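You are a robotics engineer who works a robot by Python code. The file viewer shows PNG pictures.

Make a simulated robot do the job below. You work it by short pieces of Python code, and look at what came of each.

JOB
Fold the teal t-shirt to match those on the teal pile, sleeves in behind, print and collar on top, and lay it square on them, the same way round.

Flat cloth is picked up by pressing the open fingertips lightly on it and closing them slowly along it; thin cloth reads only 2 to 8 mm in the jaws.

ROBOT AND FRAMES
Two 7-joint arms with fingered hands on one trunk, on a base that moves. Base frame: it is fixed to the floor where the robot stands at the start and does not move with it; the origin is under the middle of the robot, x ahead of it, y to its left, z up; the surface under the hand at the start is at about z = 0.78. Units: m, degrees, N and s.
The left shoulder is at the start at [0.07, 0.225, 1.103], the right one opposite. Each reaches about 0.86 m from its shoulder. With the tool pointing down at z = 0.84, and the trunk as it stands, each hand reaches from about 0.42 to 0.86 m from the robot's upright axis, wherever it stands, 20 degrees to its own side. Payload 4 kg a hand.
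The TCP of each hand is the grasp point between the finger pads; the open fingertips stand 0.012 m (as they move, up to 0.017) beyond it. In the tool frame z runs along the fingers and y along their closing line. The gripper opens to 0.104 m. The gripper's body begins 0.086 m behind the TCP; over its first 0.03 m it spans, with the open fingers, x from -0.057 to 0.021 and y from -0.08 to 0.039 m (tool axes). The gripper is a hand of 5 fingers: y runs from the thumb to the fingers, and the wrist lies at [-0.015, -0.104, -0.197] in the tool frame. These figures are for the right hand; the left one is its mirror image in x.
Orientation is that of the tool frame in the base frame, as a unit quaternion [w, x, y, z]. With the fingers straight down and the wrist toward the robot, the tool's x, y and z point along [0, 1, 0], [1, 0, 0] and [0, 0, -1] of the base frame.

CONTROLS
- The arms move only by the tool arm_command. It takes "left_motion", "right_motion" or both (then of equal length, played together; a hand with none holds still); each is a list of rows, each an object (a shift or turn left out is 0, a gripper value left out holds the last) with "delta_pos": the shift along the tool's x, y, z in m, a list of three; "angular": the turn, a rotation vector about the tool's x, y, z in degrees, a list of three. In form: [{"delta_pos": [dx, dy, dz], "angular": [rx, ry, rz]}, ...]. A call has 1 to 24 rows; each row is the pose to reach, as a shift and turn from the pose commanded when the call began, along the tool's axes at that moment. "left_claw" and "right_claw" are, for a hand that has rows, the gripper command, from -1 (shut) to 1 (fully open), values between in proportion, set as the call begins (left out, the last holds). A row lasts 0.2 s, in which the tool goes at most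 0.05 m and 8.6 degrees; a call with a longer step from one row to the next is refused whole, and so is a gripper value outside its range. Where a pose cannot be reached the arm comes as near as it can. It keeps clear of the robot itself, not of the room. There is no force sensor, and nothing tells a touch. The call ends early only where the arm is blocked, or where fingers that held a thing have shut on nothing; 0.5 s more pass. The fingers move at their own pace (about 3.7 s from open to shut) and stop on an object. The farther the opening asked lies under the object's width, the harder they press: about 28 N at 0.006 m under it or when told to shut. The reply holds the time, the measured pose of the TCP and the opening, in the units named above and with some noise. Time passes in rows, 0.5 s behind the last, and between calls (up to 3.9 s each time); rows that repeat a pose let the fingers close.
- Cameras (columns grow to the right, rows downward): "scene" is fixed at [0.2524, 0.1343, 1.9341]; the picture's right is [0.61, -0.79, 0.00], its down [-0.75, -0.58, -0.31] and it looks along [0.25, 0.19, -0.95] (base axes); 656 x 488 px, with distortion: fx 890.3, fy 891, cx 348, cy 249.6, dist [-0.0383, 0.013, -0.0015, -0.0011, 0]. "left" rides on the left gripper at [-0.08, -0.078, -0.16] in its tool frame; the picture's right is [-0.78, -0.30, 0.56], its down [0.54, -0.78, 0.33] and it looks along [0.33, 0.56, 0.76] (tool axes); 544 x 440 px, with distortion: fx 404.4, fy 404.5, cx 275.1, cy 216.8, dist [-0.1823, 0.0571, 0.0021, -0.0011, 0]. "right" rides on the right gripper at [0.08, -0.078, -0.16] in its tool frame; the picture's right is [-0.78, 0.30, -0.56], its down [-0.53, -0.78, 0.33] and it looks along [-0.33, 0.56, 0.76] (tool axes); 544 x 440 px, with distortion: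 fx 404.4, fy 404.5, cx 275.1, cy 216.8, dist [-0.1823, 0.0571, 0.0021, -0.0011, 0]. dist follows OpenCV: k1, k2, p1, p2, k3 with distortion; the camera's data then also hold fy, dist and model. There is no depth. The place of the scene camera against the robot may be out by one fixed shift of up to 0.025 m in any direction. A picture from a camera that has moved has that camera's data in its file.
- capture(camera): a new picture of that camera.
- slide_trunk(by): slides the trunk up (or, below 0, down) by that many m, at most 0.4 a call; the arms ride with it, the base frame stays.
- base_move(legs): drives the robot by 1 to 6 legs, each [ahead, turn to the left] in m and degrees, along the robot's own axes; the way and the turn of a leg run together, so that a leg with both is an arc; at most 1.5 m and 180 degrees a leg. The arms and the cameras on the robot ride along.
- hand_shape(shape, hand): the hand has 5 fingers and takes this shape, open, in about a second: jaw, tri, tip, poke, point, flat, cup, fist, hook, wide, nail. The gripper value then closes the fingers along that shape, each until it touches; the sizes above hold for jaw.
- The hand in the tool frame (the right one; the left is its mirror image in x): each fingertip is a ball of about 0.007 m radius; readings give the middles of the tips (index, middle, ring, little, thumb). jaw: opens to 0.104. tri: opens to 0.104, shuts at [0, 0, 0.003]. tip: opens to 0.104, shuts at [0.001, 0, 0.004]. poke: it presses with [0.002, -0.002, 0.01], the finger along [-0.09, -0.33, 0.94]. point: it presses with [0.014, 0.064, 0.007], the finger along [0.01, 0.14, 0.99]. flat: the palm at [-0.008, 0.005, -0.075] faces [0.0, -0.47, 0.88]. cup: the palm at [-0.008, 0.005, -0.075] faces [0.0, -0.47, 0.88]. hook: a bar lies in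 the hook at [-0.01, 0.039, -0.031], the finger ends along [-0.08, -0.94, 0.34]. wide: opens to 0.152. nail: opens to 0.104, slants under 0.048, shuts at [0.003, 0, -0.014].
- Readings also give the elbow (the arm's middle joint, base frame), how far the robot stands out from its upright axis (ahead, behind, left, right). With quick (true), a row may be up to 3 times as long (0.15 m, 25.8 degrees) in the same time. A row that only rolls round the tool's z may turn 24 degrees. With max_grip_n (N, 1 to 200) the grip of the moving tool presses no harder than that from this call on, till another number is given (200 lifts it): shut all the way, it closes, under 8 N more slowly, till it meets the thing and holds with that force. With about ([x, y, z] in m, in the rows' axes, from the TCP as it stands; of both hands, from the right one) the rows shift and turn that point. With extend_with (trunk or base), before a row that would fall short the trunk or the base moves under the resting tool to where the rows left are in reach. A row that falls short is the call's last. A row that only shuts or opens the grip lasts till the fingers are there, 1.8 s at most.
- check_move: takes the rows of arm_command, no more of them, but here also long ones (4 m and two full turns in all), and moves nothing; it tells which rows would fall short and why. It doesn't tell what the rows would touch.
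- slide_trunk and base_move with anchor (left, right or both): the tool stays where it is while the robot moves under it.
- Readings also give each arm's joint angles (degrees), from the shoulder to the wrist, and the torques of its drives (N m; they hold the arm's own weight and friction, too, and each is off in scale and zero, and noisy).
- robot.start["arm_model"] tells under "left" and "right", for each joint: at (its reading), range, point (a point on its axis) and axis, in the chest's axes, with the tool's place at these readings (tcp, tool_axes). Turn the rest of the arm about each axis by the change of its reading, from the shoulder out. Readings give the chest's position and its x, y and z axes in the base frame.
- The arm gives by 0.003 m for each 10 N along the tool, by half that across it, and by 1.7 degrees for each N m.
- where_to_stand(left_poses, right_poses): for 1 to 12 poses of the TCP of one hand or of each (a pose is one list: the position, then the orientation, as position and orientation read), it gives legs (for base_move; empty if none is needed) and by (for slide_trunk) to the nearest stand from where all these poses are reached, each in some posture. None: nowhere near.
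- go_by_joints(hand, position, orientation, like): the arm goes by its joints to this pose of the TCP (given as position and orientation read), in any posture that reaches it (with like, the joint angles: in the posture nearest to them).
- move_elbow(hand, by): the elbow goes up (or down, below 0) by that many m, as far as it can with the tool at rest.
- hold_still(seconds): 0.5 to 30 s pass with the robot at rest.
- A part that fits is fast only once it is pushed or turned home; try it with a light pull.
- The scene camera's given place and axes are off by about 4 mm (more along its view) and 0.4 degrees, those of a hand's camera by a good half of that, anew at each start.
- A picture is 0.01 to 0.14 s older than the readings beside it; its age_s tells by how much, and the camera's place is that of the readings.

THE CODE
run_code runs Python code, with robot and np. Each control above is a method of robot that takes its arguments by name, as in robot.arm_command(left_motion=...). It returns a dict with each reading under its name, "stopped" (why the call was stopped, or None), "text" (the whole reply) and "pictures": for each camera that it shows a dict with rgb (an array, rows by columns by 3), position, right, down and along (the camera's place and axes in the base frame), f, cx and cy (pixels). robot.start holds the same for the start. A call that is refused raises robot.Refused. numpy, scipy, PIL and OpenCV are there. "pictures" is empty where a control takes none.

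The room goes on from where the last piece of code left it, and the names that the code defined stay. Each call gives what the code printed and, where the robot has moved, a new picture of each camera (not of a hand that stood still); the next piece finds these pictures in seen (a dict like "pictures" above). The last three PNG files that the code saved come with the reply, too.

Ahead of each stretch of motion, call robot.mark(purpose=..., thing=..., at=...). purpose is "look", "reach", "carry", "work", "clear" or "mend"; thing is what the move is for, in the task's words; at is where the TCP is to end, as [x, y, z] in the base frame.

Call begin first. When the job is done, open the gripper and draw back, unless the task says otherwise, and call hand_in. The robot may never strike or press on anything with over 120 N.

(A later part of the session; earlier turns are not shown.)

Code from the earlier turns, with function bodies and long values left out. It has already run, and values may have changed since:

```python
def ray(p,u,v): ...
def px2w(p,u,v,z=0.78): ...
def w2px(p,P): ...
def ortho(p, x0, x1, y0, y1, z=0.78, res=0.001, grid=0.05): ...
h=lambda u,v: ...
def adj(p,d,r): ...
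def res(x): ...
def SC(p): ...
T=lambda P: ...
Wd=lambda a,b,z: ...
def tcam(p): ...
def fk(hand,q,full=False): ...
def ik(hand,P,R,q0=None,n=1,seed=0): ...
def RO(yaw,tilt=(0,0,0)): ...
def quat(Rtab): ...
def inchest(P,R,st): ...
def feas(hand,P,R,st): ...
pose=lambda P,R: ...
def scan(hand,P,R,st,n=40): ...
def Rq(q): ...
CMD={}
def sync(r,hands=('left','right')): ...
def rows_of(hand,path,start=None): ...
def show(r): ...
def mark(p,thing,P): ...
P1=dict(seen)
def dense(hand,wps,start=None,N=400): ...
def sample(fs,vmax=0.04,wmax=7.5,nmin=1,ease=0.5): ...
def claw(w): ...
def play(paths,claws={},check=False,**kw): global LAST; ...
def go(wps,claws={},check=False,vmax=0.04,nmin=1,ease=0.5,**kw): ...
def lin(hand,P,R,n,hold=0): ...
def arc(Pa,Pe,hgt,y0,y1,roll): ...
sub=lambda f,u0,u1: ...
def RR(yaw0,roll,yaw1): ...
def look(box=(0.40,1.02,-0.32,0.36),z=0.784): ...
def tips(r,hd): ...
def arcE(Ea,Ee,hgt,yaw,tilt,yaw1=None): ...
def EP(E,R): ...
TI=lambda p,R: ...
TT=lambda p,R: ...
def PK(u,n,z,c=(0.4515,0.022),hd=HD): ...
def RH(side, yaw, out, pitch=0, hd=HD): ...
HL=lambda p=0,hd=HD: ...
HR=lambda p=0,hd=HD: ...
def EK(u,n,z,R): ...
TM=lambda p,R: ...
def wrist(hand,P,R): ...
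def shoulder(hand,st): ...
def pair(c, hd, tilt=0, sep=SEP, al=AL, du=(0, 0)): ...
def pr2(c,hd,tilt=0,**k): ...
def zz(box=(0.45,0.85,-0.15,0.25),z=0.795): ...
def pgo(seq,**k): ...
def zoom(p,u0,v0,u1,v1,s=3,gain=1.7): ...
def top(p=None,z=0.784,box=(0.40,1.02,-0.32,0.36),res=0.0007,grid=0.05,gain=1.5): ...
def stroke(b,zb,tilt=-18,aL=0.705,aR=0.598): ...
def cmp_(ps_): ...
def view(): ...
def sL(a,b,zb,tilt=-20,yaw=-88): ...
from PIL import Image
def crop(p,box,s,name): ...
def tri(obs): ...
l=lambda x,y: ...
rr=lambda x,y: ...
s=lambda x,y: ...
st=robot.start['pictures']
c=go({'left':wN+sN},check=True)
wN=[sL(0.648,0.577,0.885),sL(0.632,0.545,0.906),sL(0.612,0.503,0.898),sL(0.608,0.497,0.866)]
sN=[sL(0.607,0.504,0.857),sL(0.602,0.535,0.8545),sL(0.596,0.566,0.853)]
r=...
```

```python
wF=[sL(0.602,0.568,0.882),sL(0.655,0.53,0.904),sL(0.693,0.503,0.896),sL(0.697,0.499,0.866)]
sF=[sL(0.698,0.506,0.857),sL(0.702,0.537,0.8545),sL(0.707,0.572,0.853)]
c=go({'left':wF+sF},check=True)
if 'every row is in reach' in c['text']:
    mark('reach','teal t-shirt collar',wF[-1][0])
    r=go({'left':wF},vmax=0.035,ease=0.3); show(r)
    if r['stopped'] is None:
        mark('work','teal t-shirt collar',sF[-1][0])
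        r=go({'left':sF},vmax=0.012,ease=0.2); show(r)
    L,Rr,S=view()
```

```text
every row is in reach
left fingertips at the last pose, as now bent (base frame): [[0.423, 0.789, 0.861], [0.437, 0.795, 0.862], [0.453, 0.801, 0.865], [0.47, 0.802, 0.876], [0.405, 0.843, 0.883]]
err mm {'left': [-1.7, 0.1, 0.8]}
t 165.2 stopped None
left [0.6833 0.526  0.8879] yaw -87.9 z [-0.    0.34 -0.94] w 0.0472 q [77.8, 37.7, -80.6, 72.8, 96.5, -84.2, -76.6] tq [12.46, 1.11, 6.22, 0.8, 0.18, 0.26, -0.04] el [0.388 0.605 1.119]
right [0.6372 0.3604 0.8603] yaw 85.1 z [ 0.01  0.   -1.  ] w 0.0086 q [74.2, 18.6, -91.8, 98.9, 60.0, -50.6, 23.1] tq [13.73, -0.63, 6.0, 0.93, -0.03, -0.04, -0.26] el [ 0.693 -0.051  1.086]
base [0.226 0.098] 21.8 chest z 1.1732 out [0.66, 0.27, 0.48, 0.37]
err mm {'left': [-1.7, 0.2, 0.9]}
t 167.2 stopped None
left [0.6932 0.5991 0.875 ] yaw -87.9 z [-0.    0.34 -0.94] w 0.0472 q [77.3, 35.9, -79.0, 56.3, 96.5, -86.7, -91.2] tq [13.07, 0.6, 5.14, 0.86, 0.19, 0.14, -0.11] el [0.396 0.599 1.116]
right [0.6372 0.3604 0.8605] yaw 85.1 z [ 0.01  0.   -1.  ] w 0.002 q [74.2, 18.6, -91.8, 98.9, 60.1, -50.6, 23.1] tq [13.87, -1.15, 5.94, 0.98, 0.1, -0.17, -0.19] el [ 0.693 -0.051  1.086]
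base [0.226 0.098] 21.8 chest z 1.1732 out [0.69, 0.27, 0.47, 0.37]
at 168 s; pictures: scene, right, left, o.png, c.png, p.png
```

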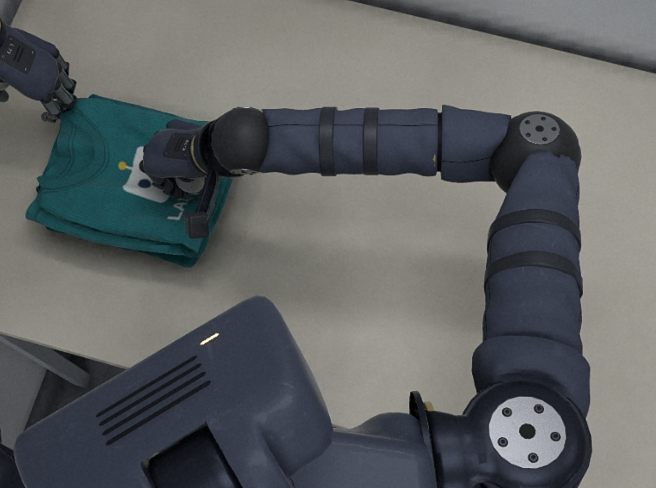

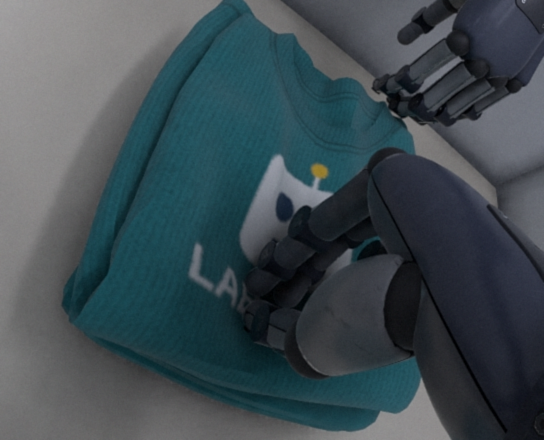

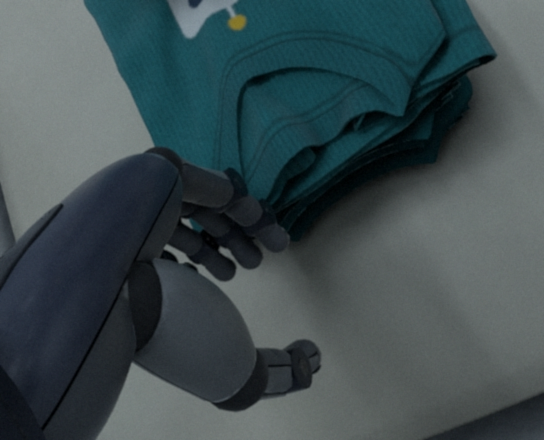

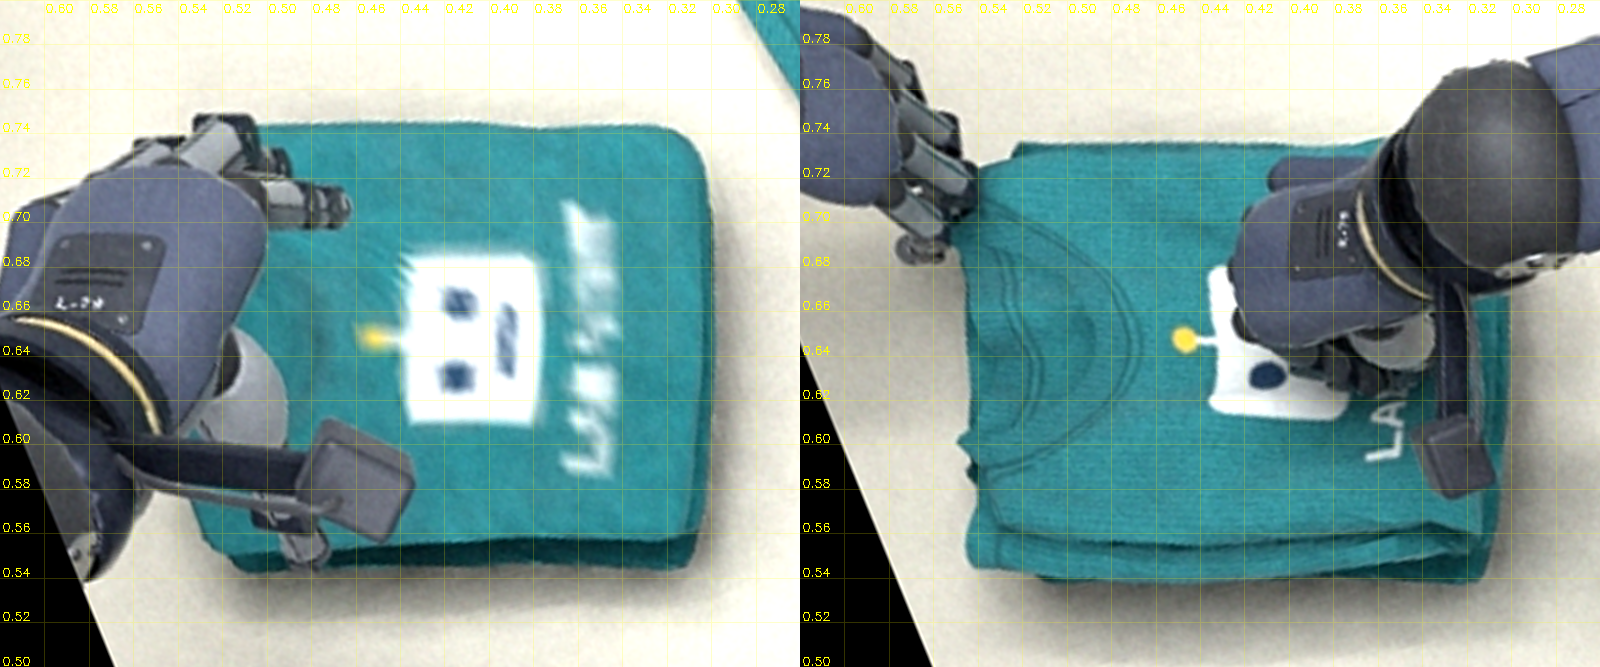

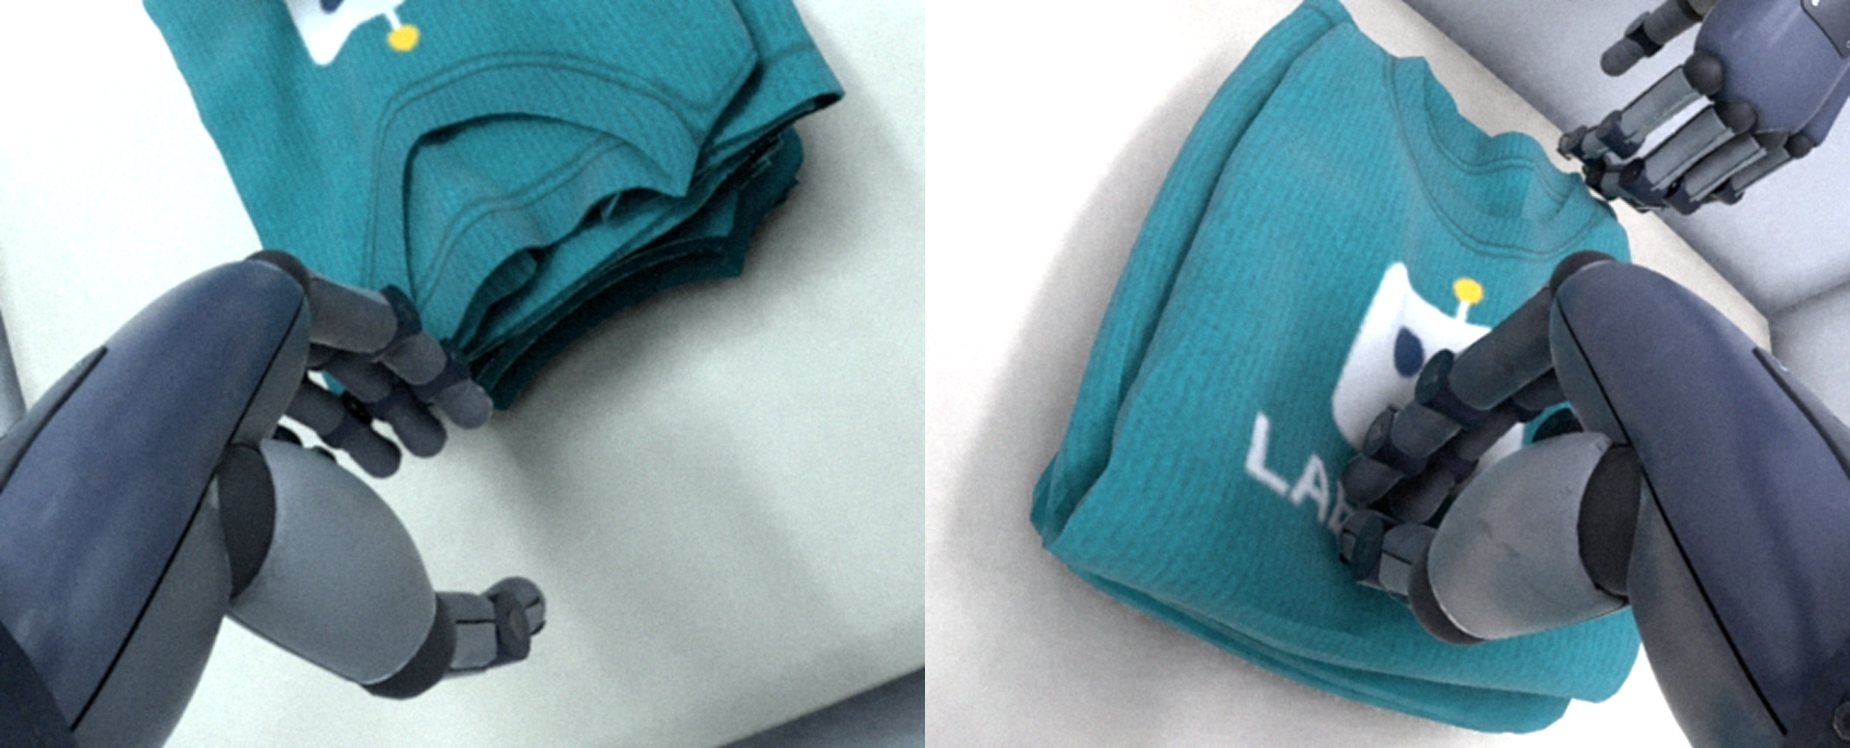

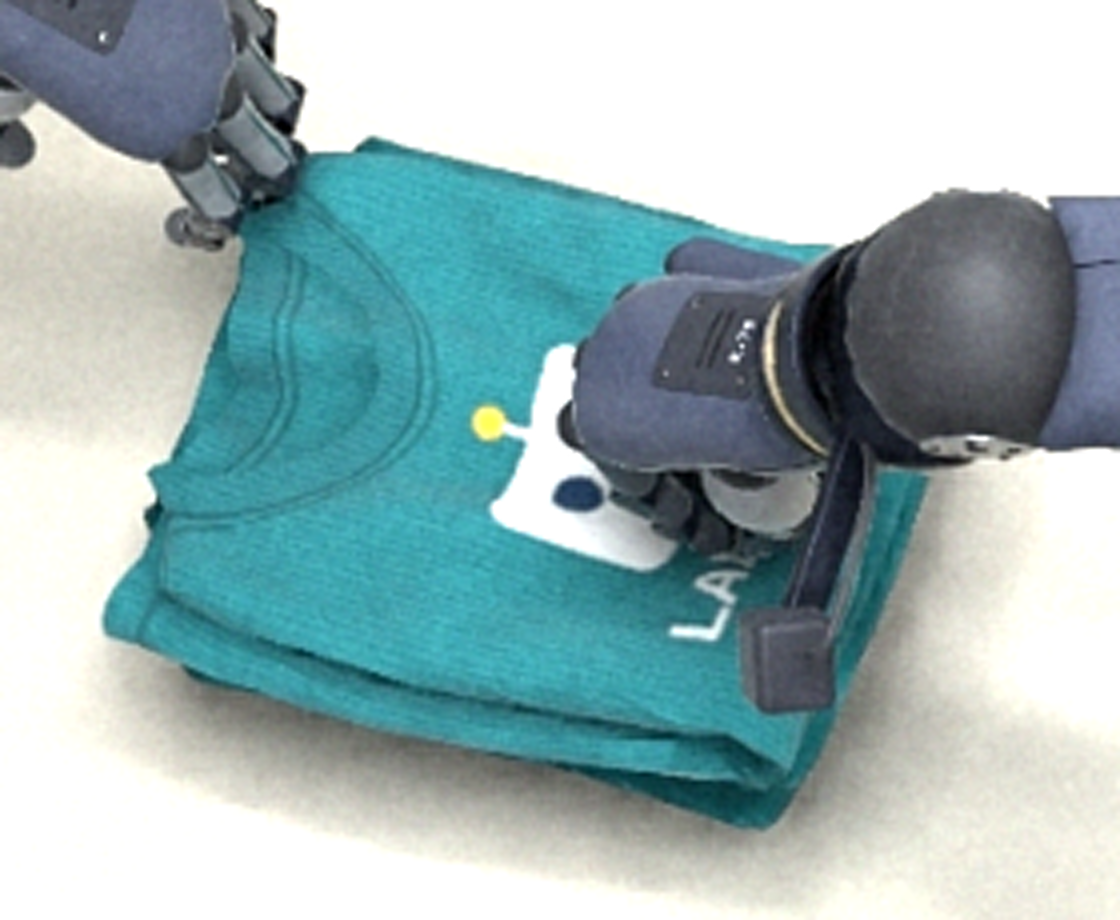

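```python
print({k:np.round(v[0],4) for k,v in CMD.items()})
PL,RL=CMD['left']; PR,RR=CMD['right']
wl=[(PL+[0,0,0.03],RL),(np.array([0.685,0.585,0.95]),RL),(np.array([0.675,0.57,1.0]),RL)]
wr=[(PR+[0,0,0.05],RR),(np.array([0.63,0.31,0.955]),RO(75)),(np.array([0.62,0.15,0.99]),RO(55))]
c=go({'left':wl,'right':wr},check=True)
```

```text
{'left': array([0.6949, 0.5989, 0.8741]), 'right': array([0.638, 0.358, 0.857])}
every row is in reach
left fingertips at the last pose, as now bent (base frame): [[0.415, 0.755, 0.987], [0.431, 0.761, 0.988], [0.446, 0.767, 0.991], [0.463, 0.768, 1.002], [0.397, 0.809, 1.009]]
right fingertips at the last pose, as now bent (base frame): [[0.512, 0.378, 0.987], [0.529, 0.378, 0.987], [0.544, 0.367, 0.991], [0.559, 0.366, 1.003], [0.514, 0.362, 0.988]]
at 168 s; pictures: scene
```

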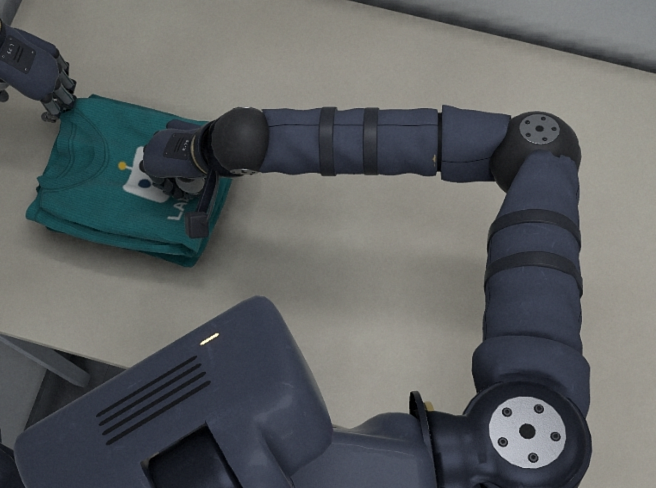

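```python
mark('clear','teal t-shirt',(0.62,0.15,0.99))
pr=[(PR+[0,0,dz],RR) for dz in (0.002,0.004,0.007,0.013,0.025,0.04)]
pl=[(PL+[0,0,dz],RL) for dz in (0.003,0.008,0.015,0.024,0.035,0.048)]
r=play({'left':pl,'right':pr},claws={'right':claw(0.022)}); show(r)
L,Rr,S=view()
```

```text
err mm {'left': [-1.5, 0.3, 0.6], 'right': [-0.5, 0.5, 0.4]}
t 169.4 stopped None
left [0.6934 0.5993 0.9227] yaw -87.9 z [ 0.    0.34 -0.94] w 0.0472 q [82.1, 36.9, -79.5, 58.2, 98.5, -90.6, -89.1] tq [13.25, 0.09, 5.36, 0.07, 0.28, 0.0, -0.1] el [0.395 0.604 1.139]
right [0.6375 0.3585 0.8974] yaw 85.1 z [ 0. -0. -1.] w 0.0199 q [77.6, 19.2, -89.3, 101.1, 64.0, -54.3, 23.2] tq [16.07, -2.53, 10.21, 0.89, -0.19, 0.75, -0.17] el [ 0.698 -0.052  1.105]
base [0.226 0.098] 21.8 chest z 1.1728 out [0.69, 0.27, 0.48, 0.37]
at 169 s; pictures: scene, right, left, o.png, c.png, p.png
```

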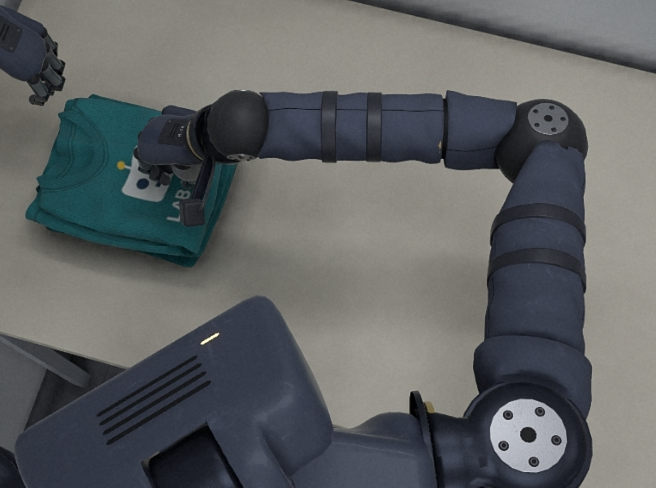

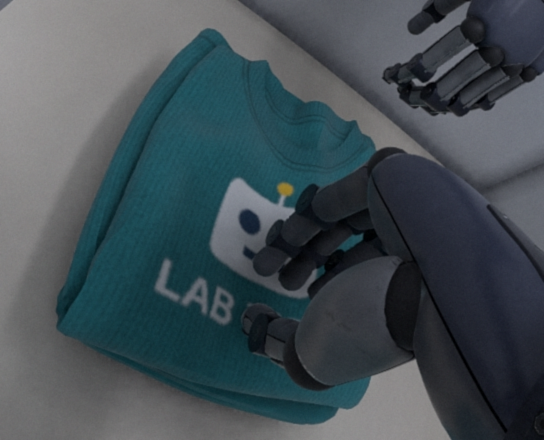

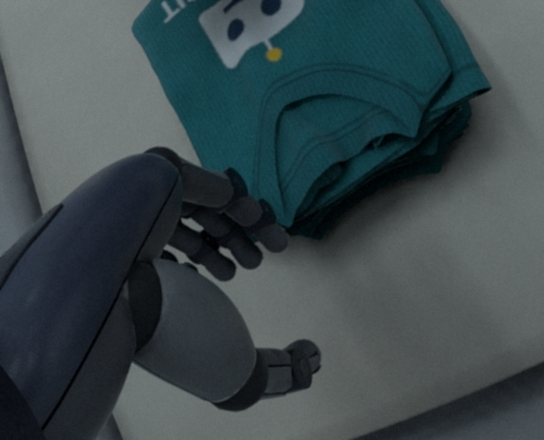

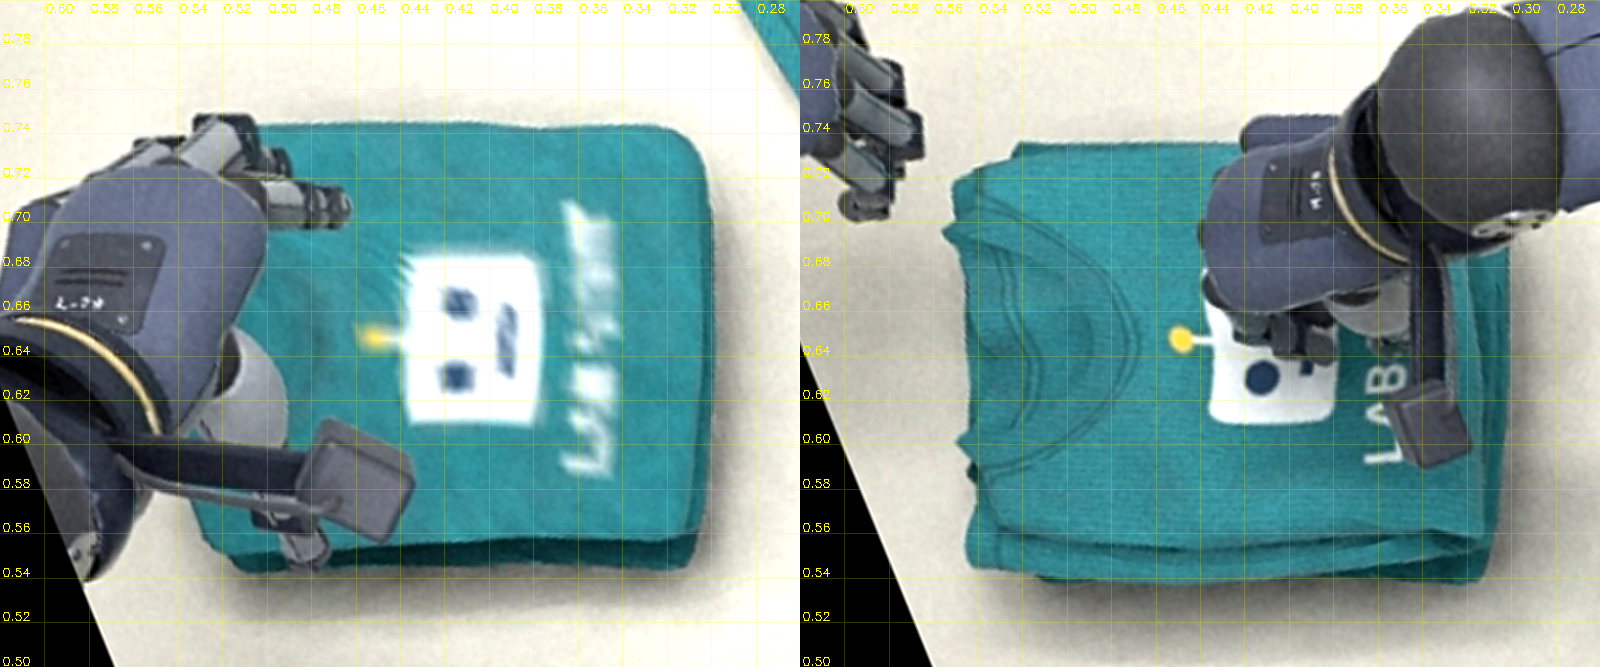

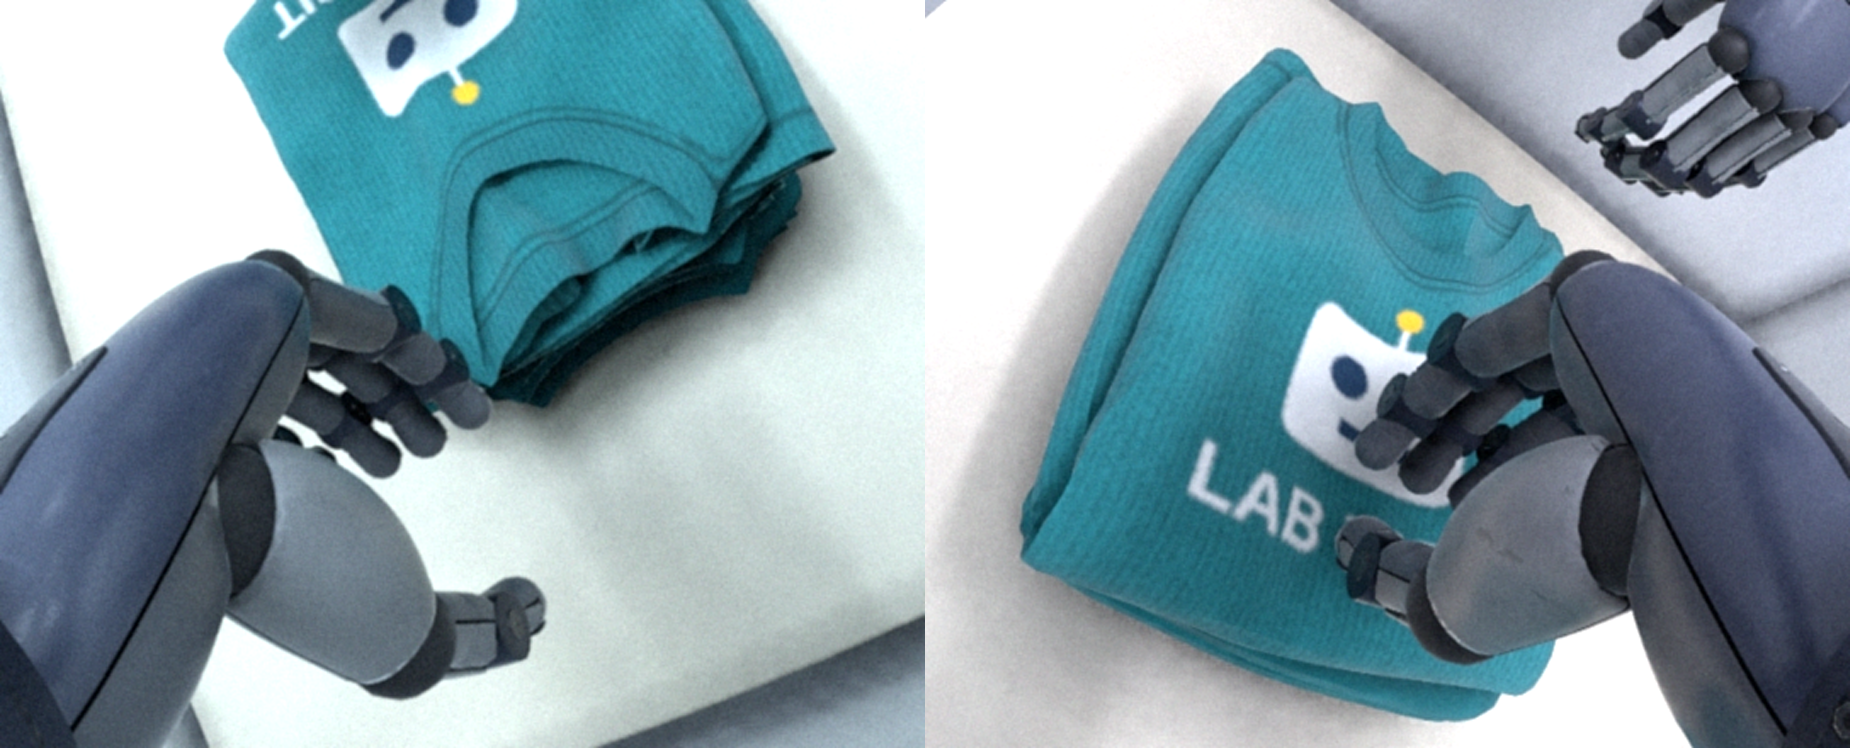

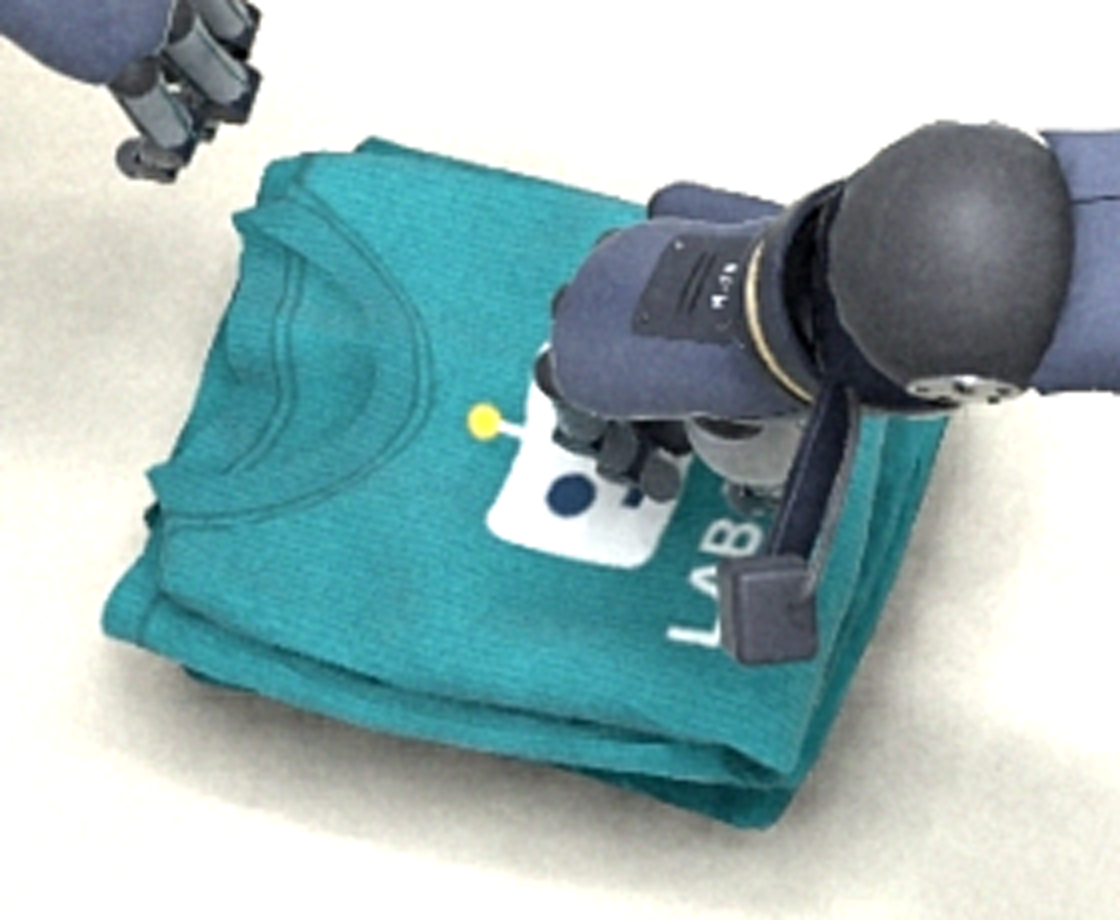

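```python
mark('clear','teal t-shirt',(0.62,0.15,0.99))
wl=[(np.array([0.688,0.59,0.96]),RL),(np.array([0.675,0.57,1.01]),RL)]
wr=[(np.array([0.634,0.33,0.945]),RO(80)),(np.array([0.62,0.15,0.99]),RO(55))]
r=go({'left':wl,'right':wr},claws={'left':1,'right':1},vmax=0.03,nmin=10); show(r)
L,Rr,S=view()
Image.fromarray(np.hstack([top(P1['scene'],z=0.795,box=(0.52,0.8,0.28,0.62),res=0.0004,grid=0.02,gain=2),top(S,z=0.795,box=(0.52,0.8,0.28,0.62),res=0.0004,grid=0.02,gain=2)])).save('p.png')
```

```text
err mm {'left': [-1.3, 0.8, 0.6], 'right': [-0.7, 0.7, 0.4]}
t 172.2 stopped None
left [0.6737 0.5708 1.0106] yaw -87.9 z [-0.    0.34 -0.94] w 0.1037 q [89.2, 40.4, -77.2, 69.2, 101.8, -97.7, -79.0] tq [12.68, -0.57, 5.72, -0.3, 0.26, 0.11, -0.11] el [0.381 0.616 1.174]
right [0.6193 0.1507 0.9904] yaw 54.9 z [ 0. -0. -1.] w 0.0959 q [85.3, 52.5, -81.2, 143.1, 60.7, -75.7, 59.9] tq [11.89, -1.51, 7.3, -1.53, -0.62, 0.38, -0.17] el [ 0.669 -0.237  1.158]
base [0.226 0.098] 21.8 chest z 1.1728 out [0.67, 0.27, 0.5, 0.54]
at 174 s; pictures: scene, right, left, o.png, c.png, p.png
```

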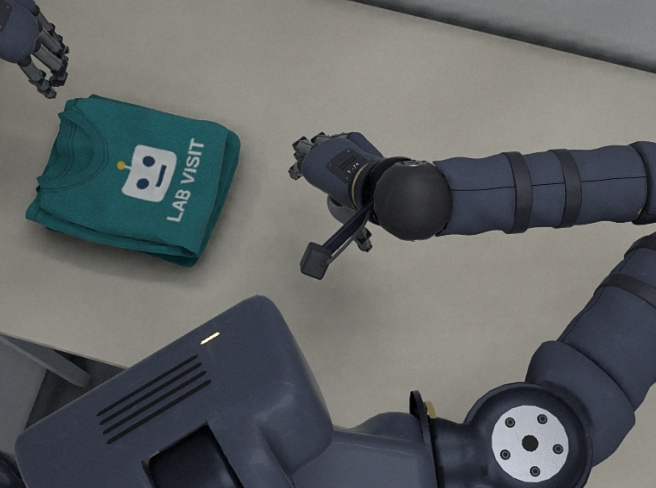

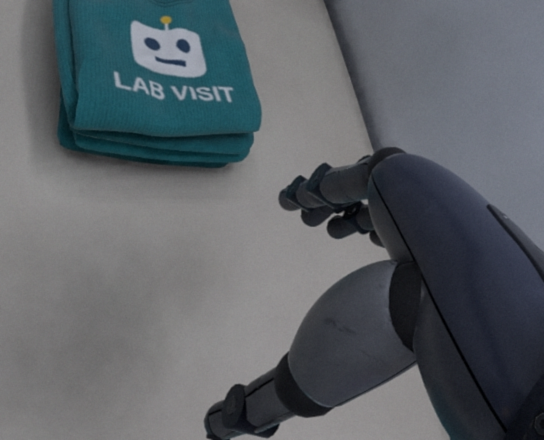

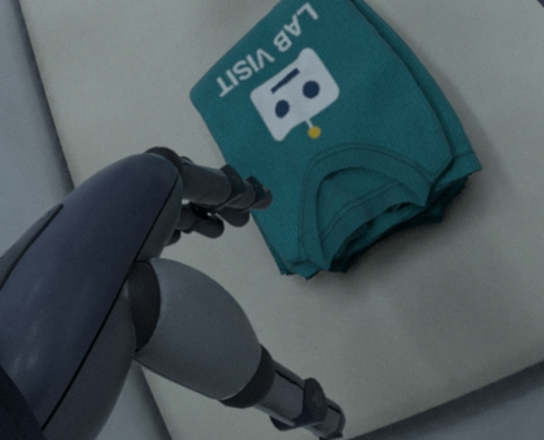

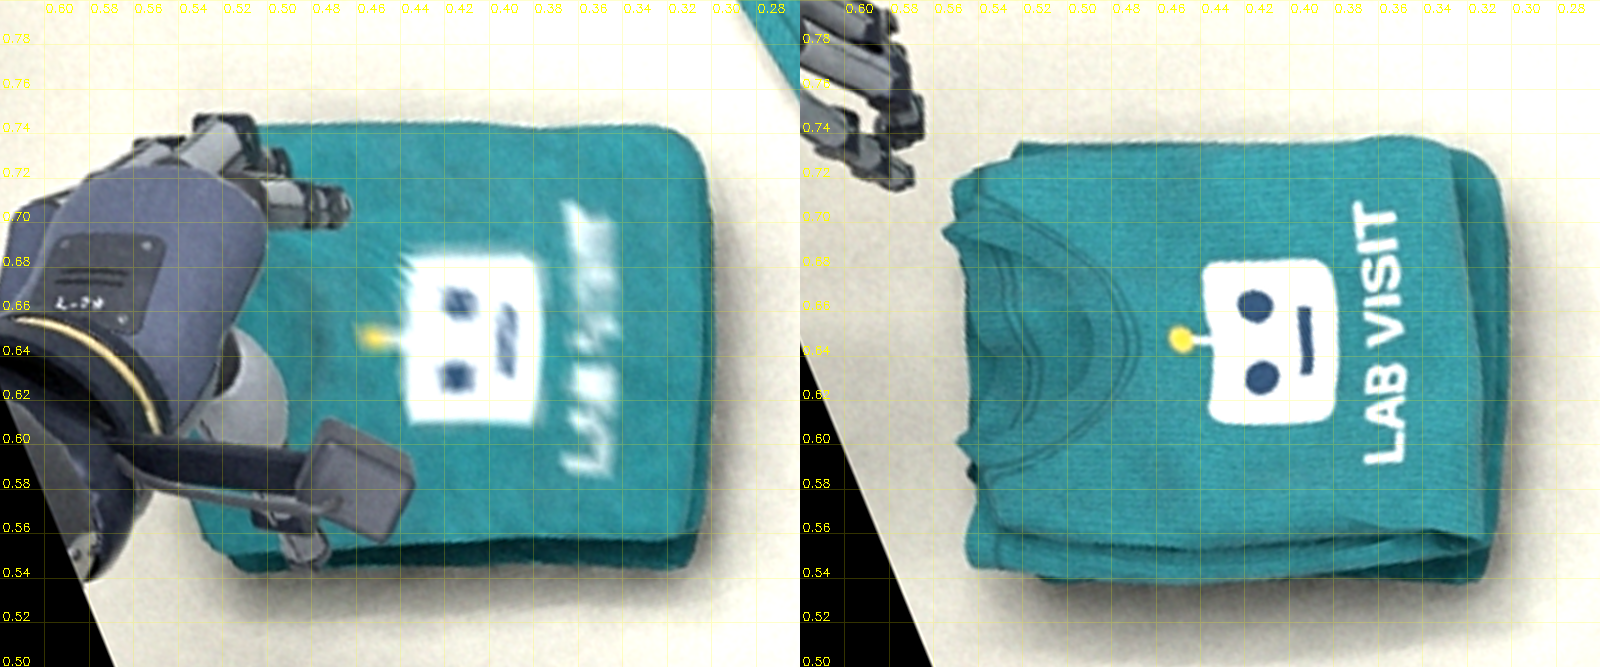

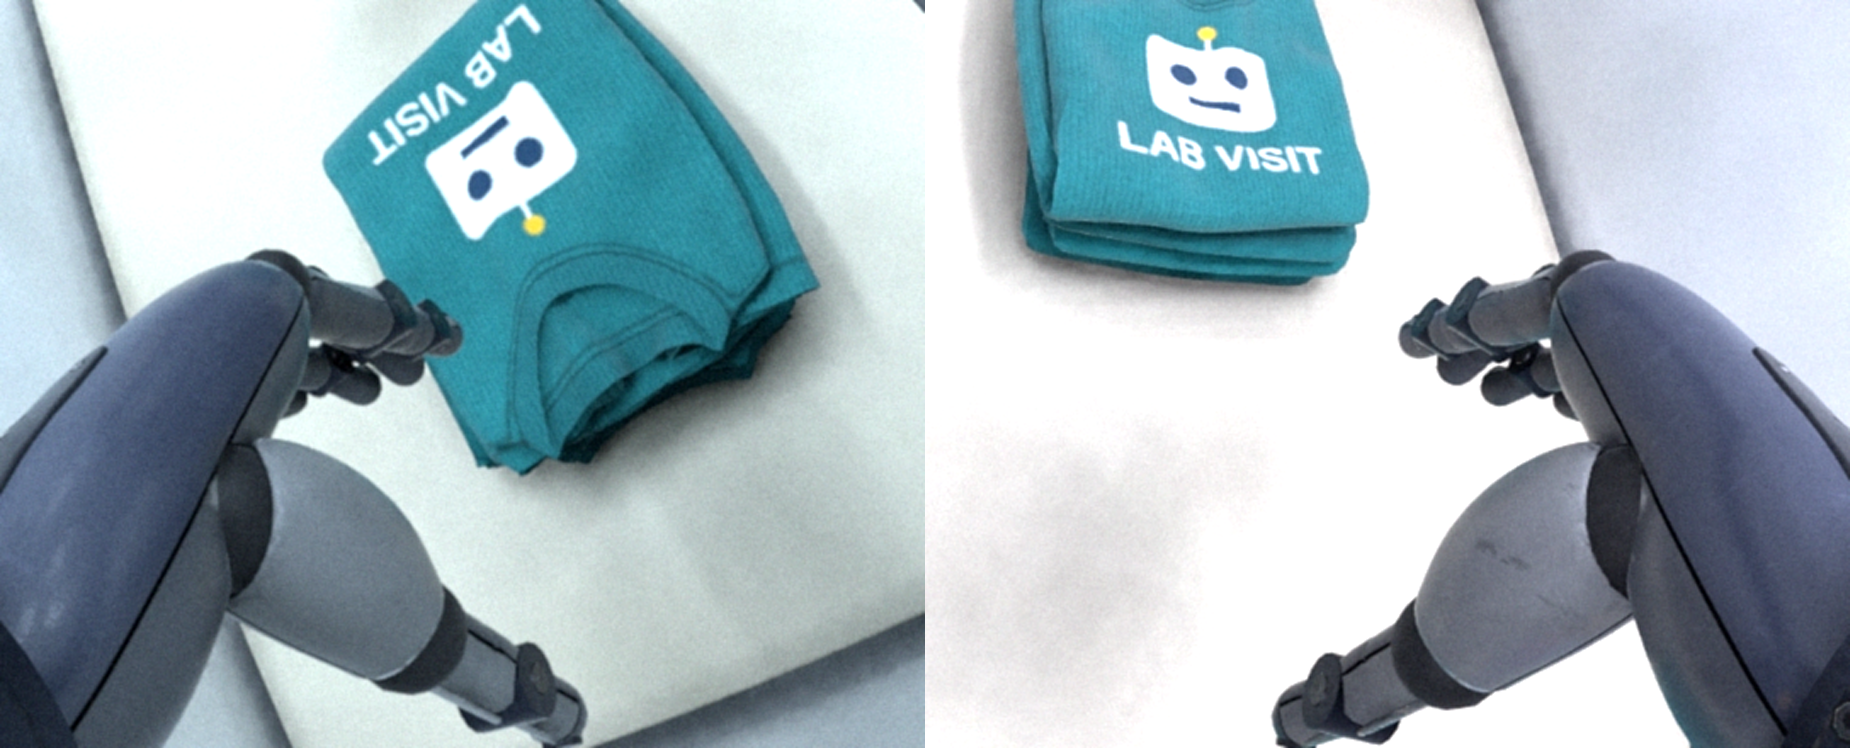

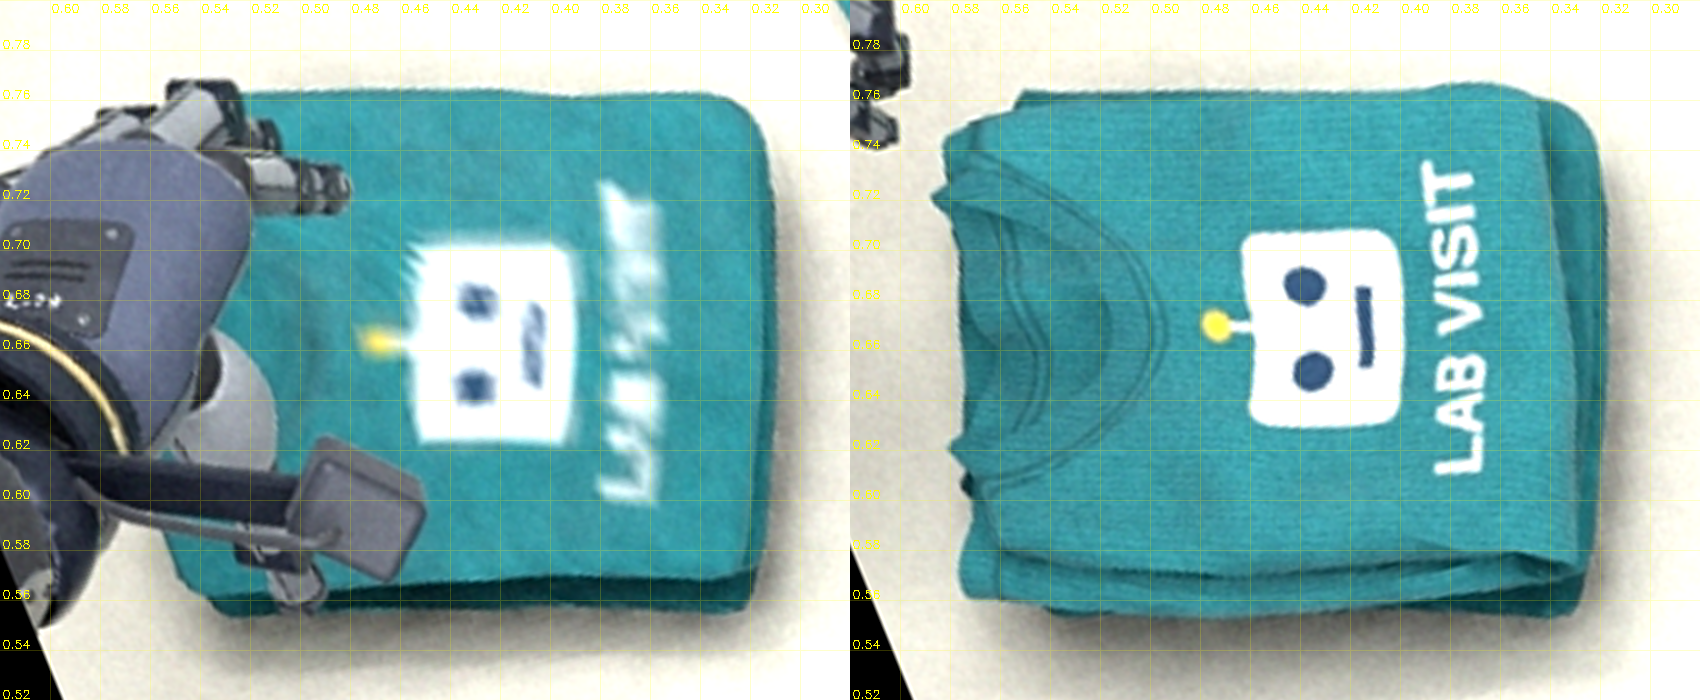

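Request:
hand_in()

```text
Handed in.
```

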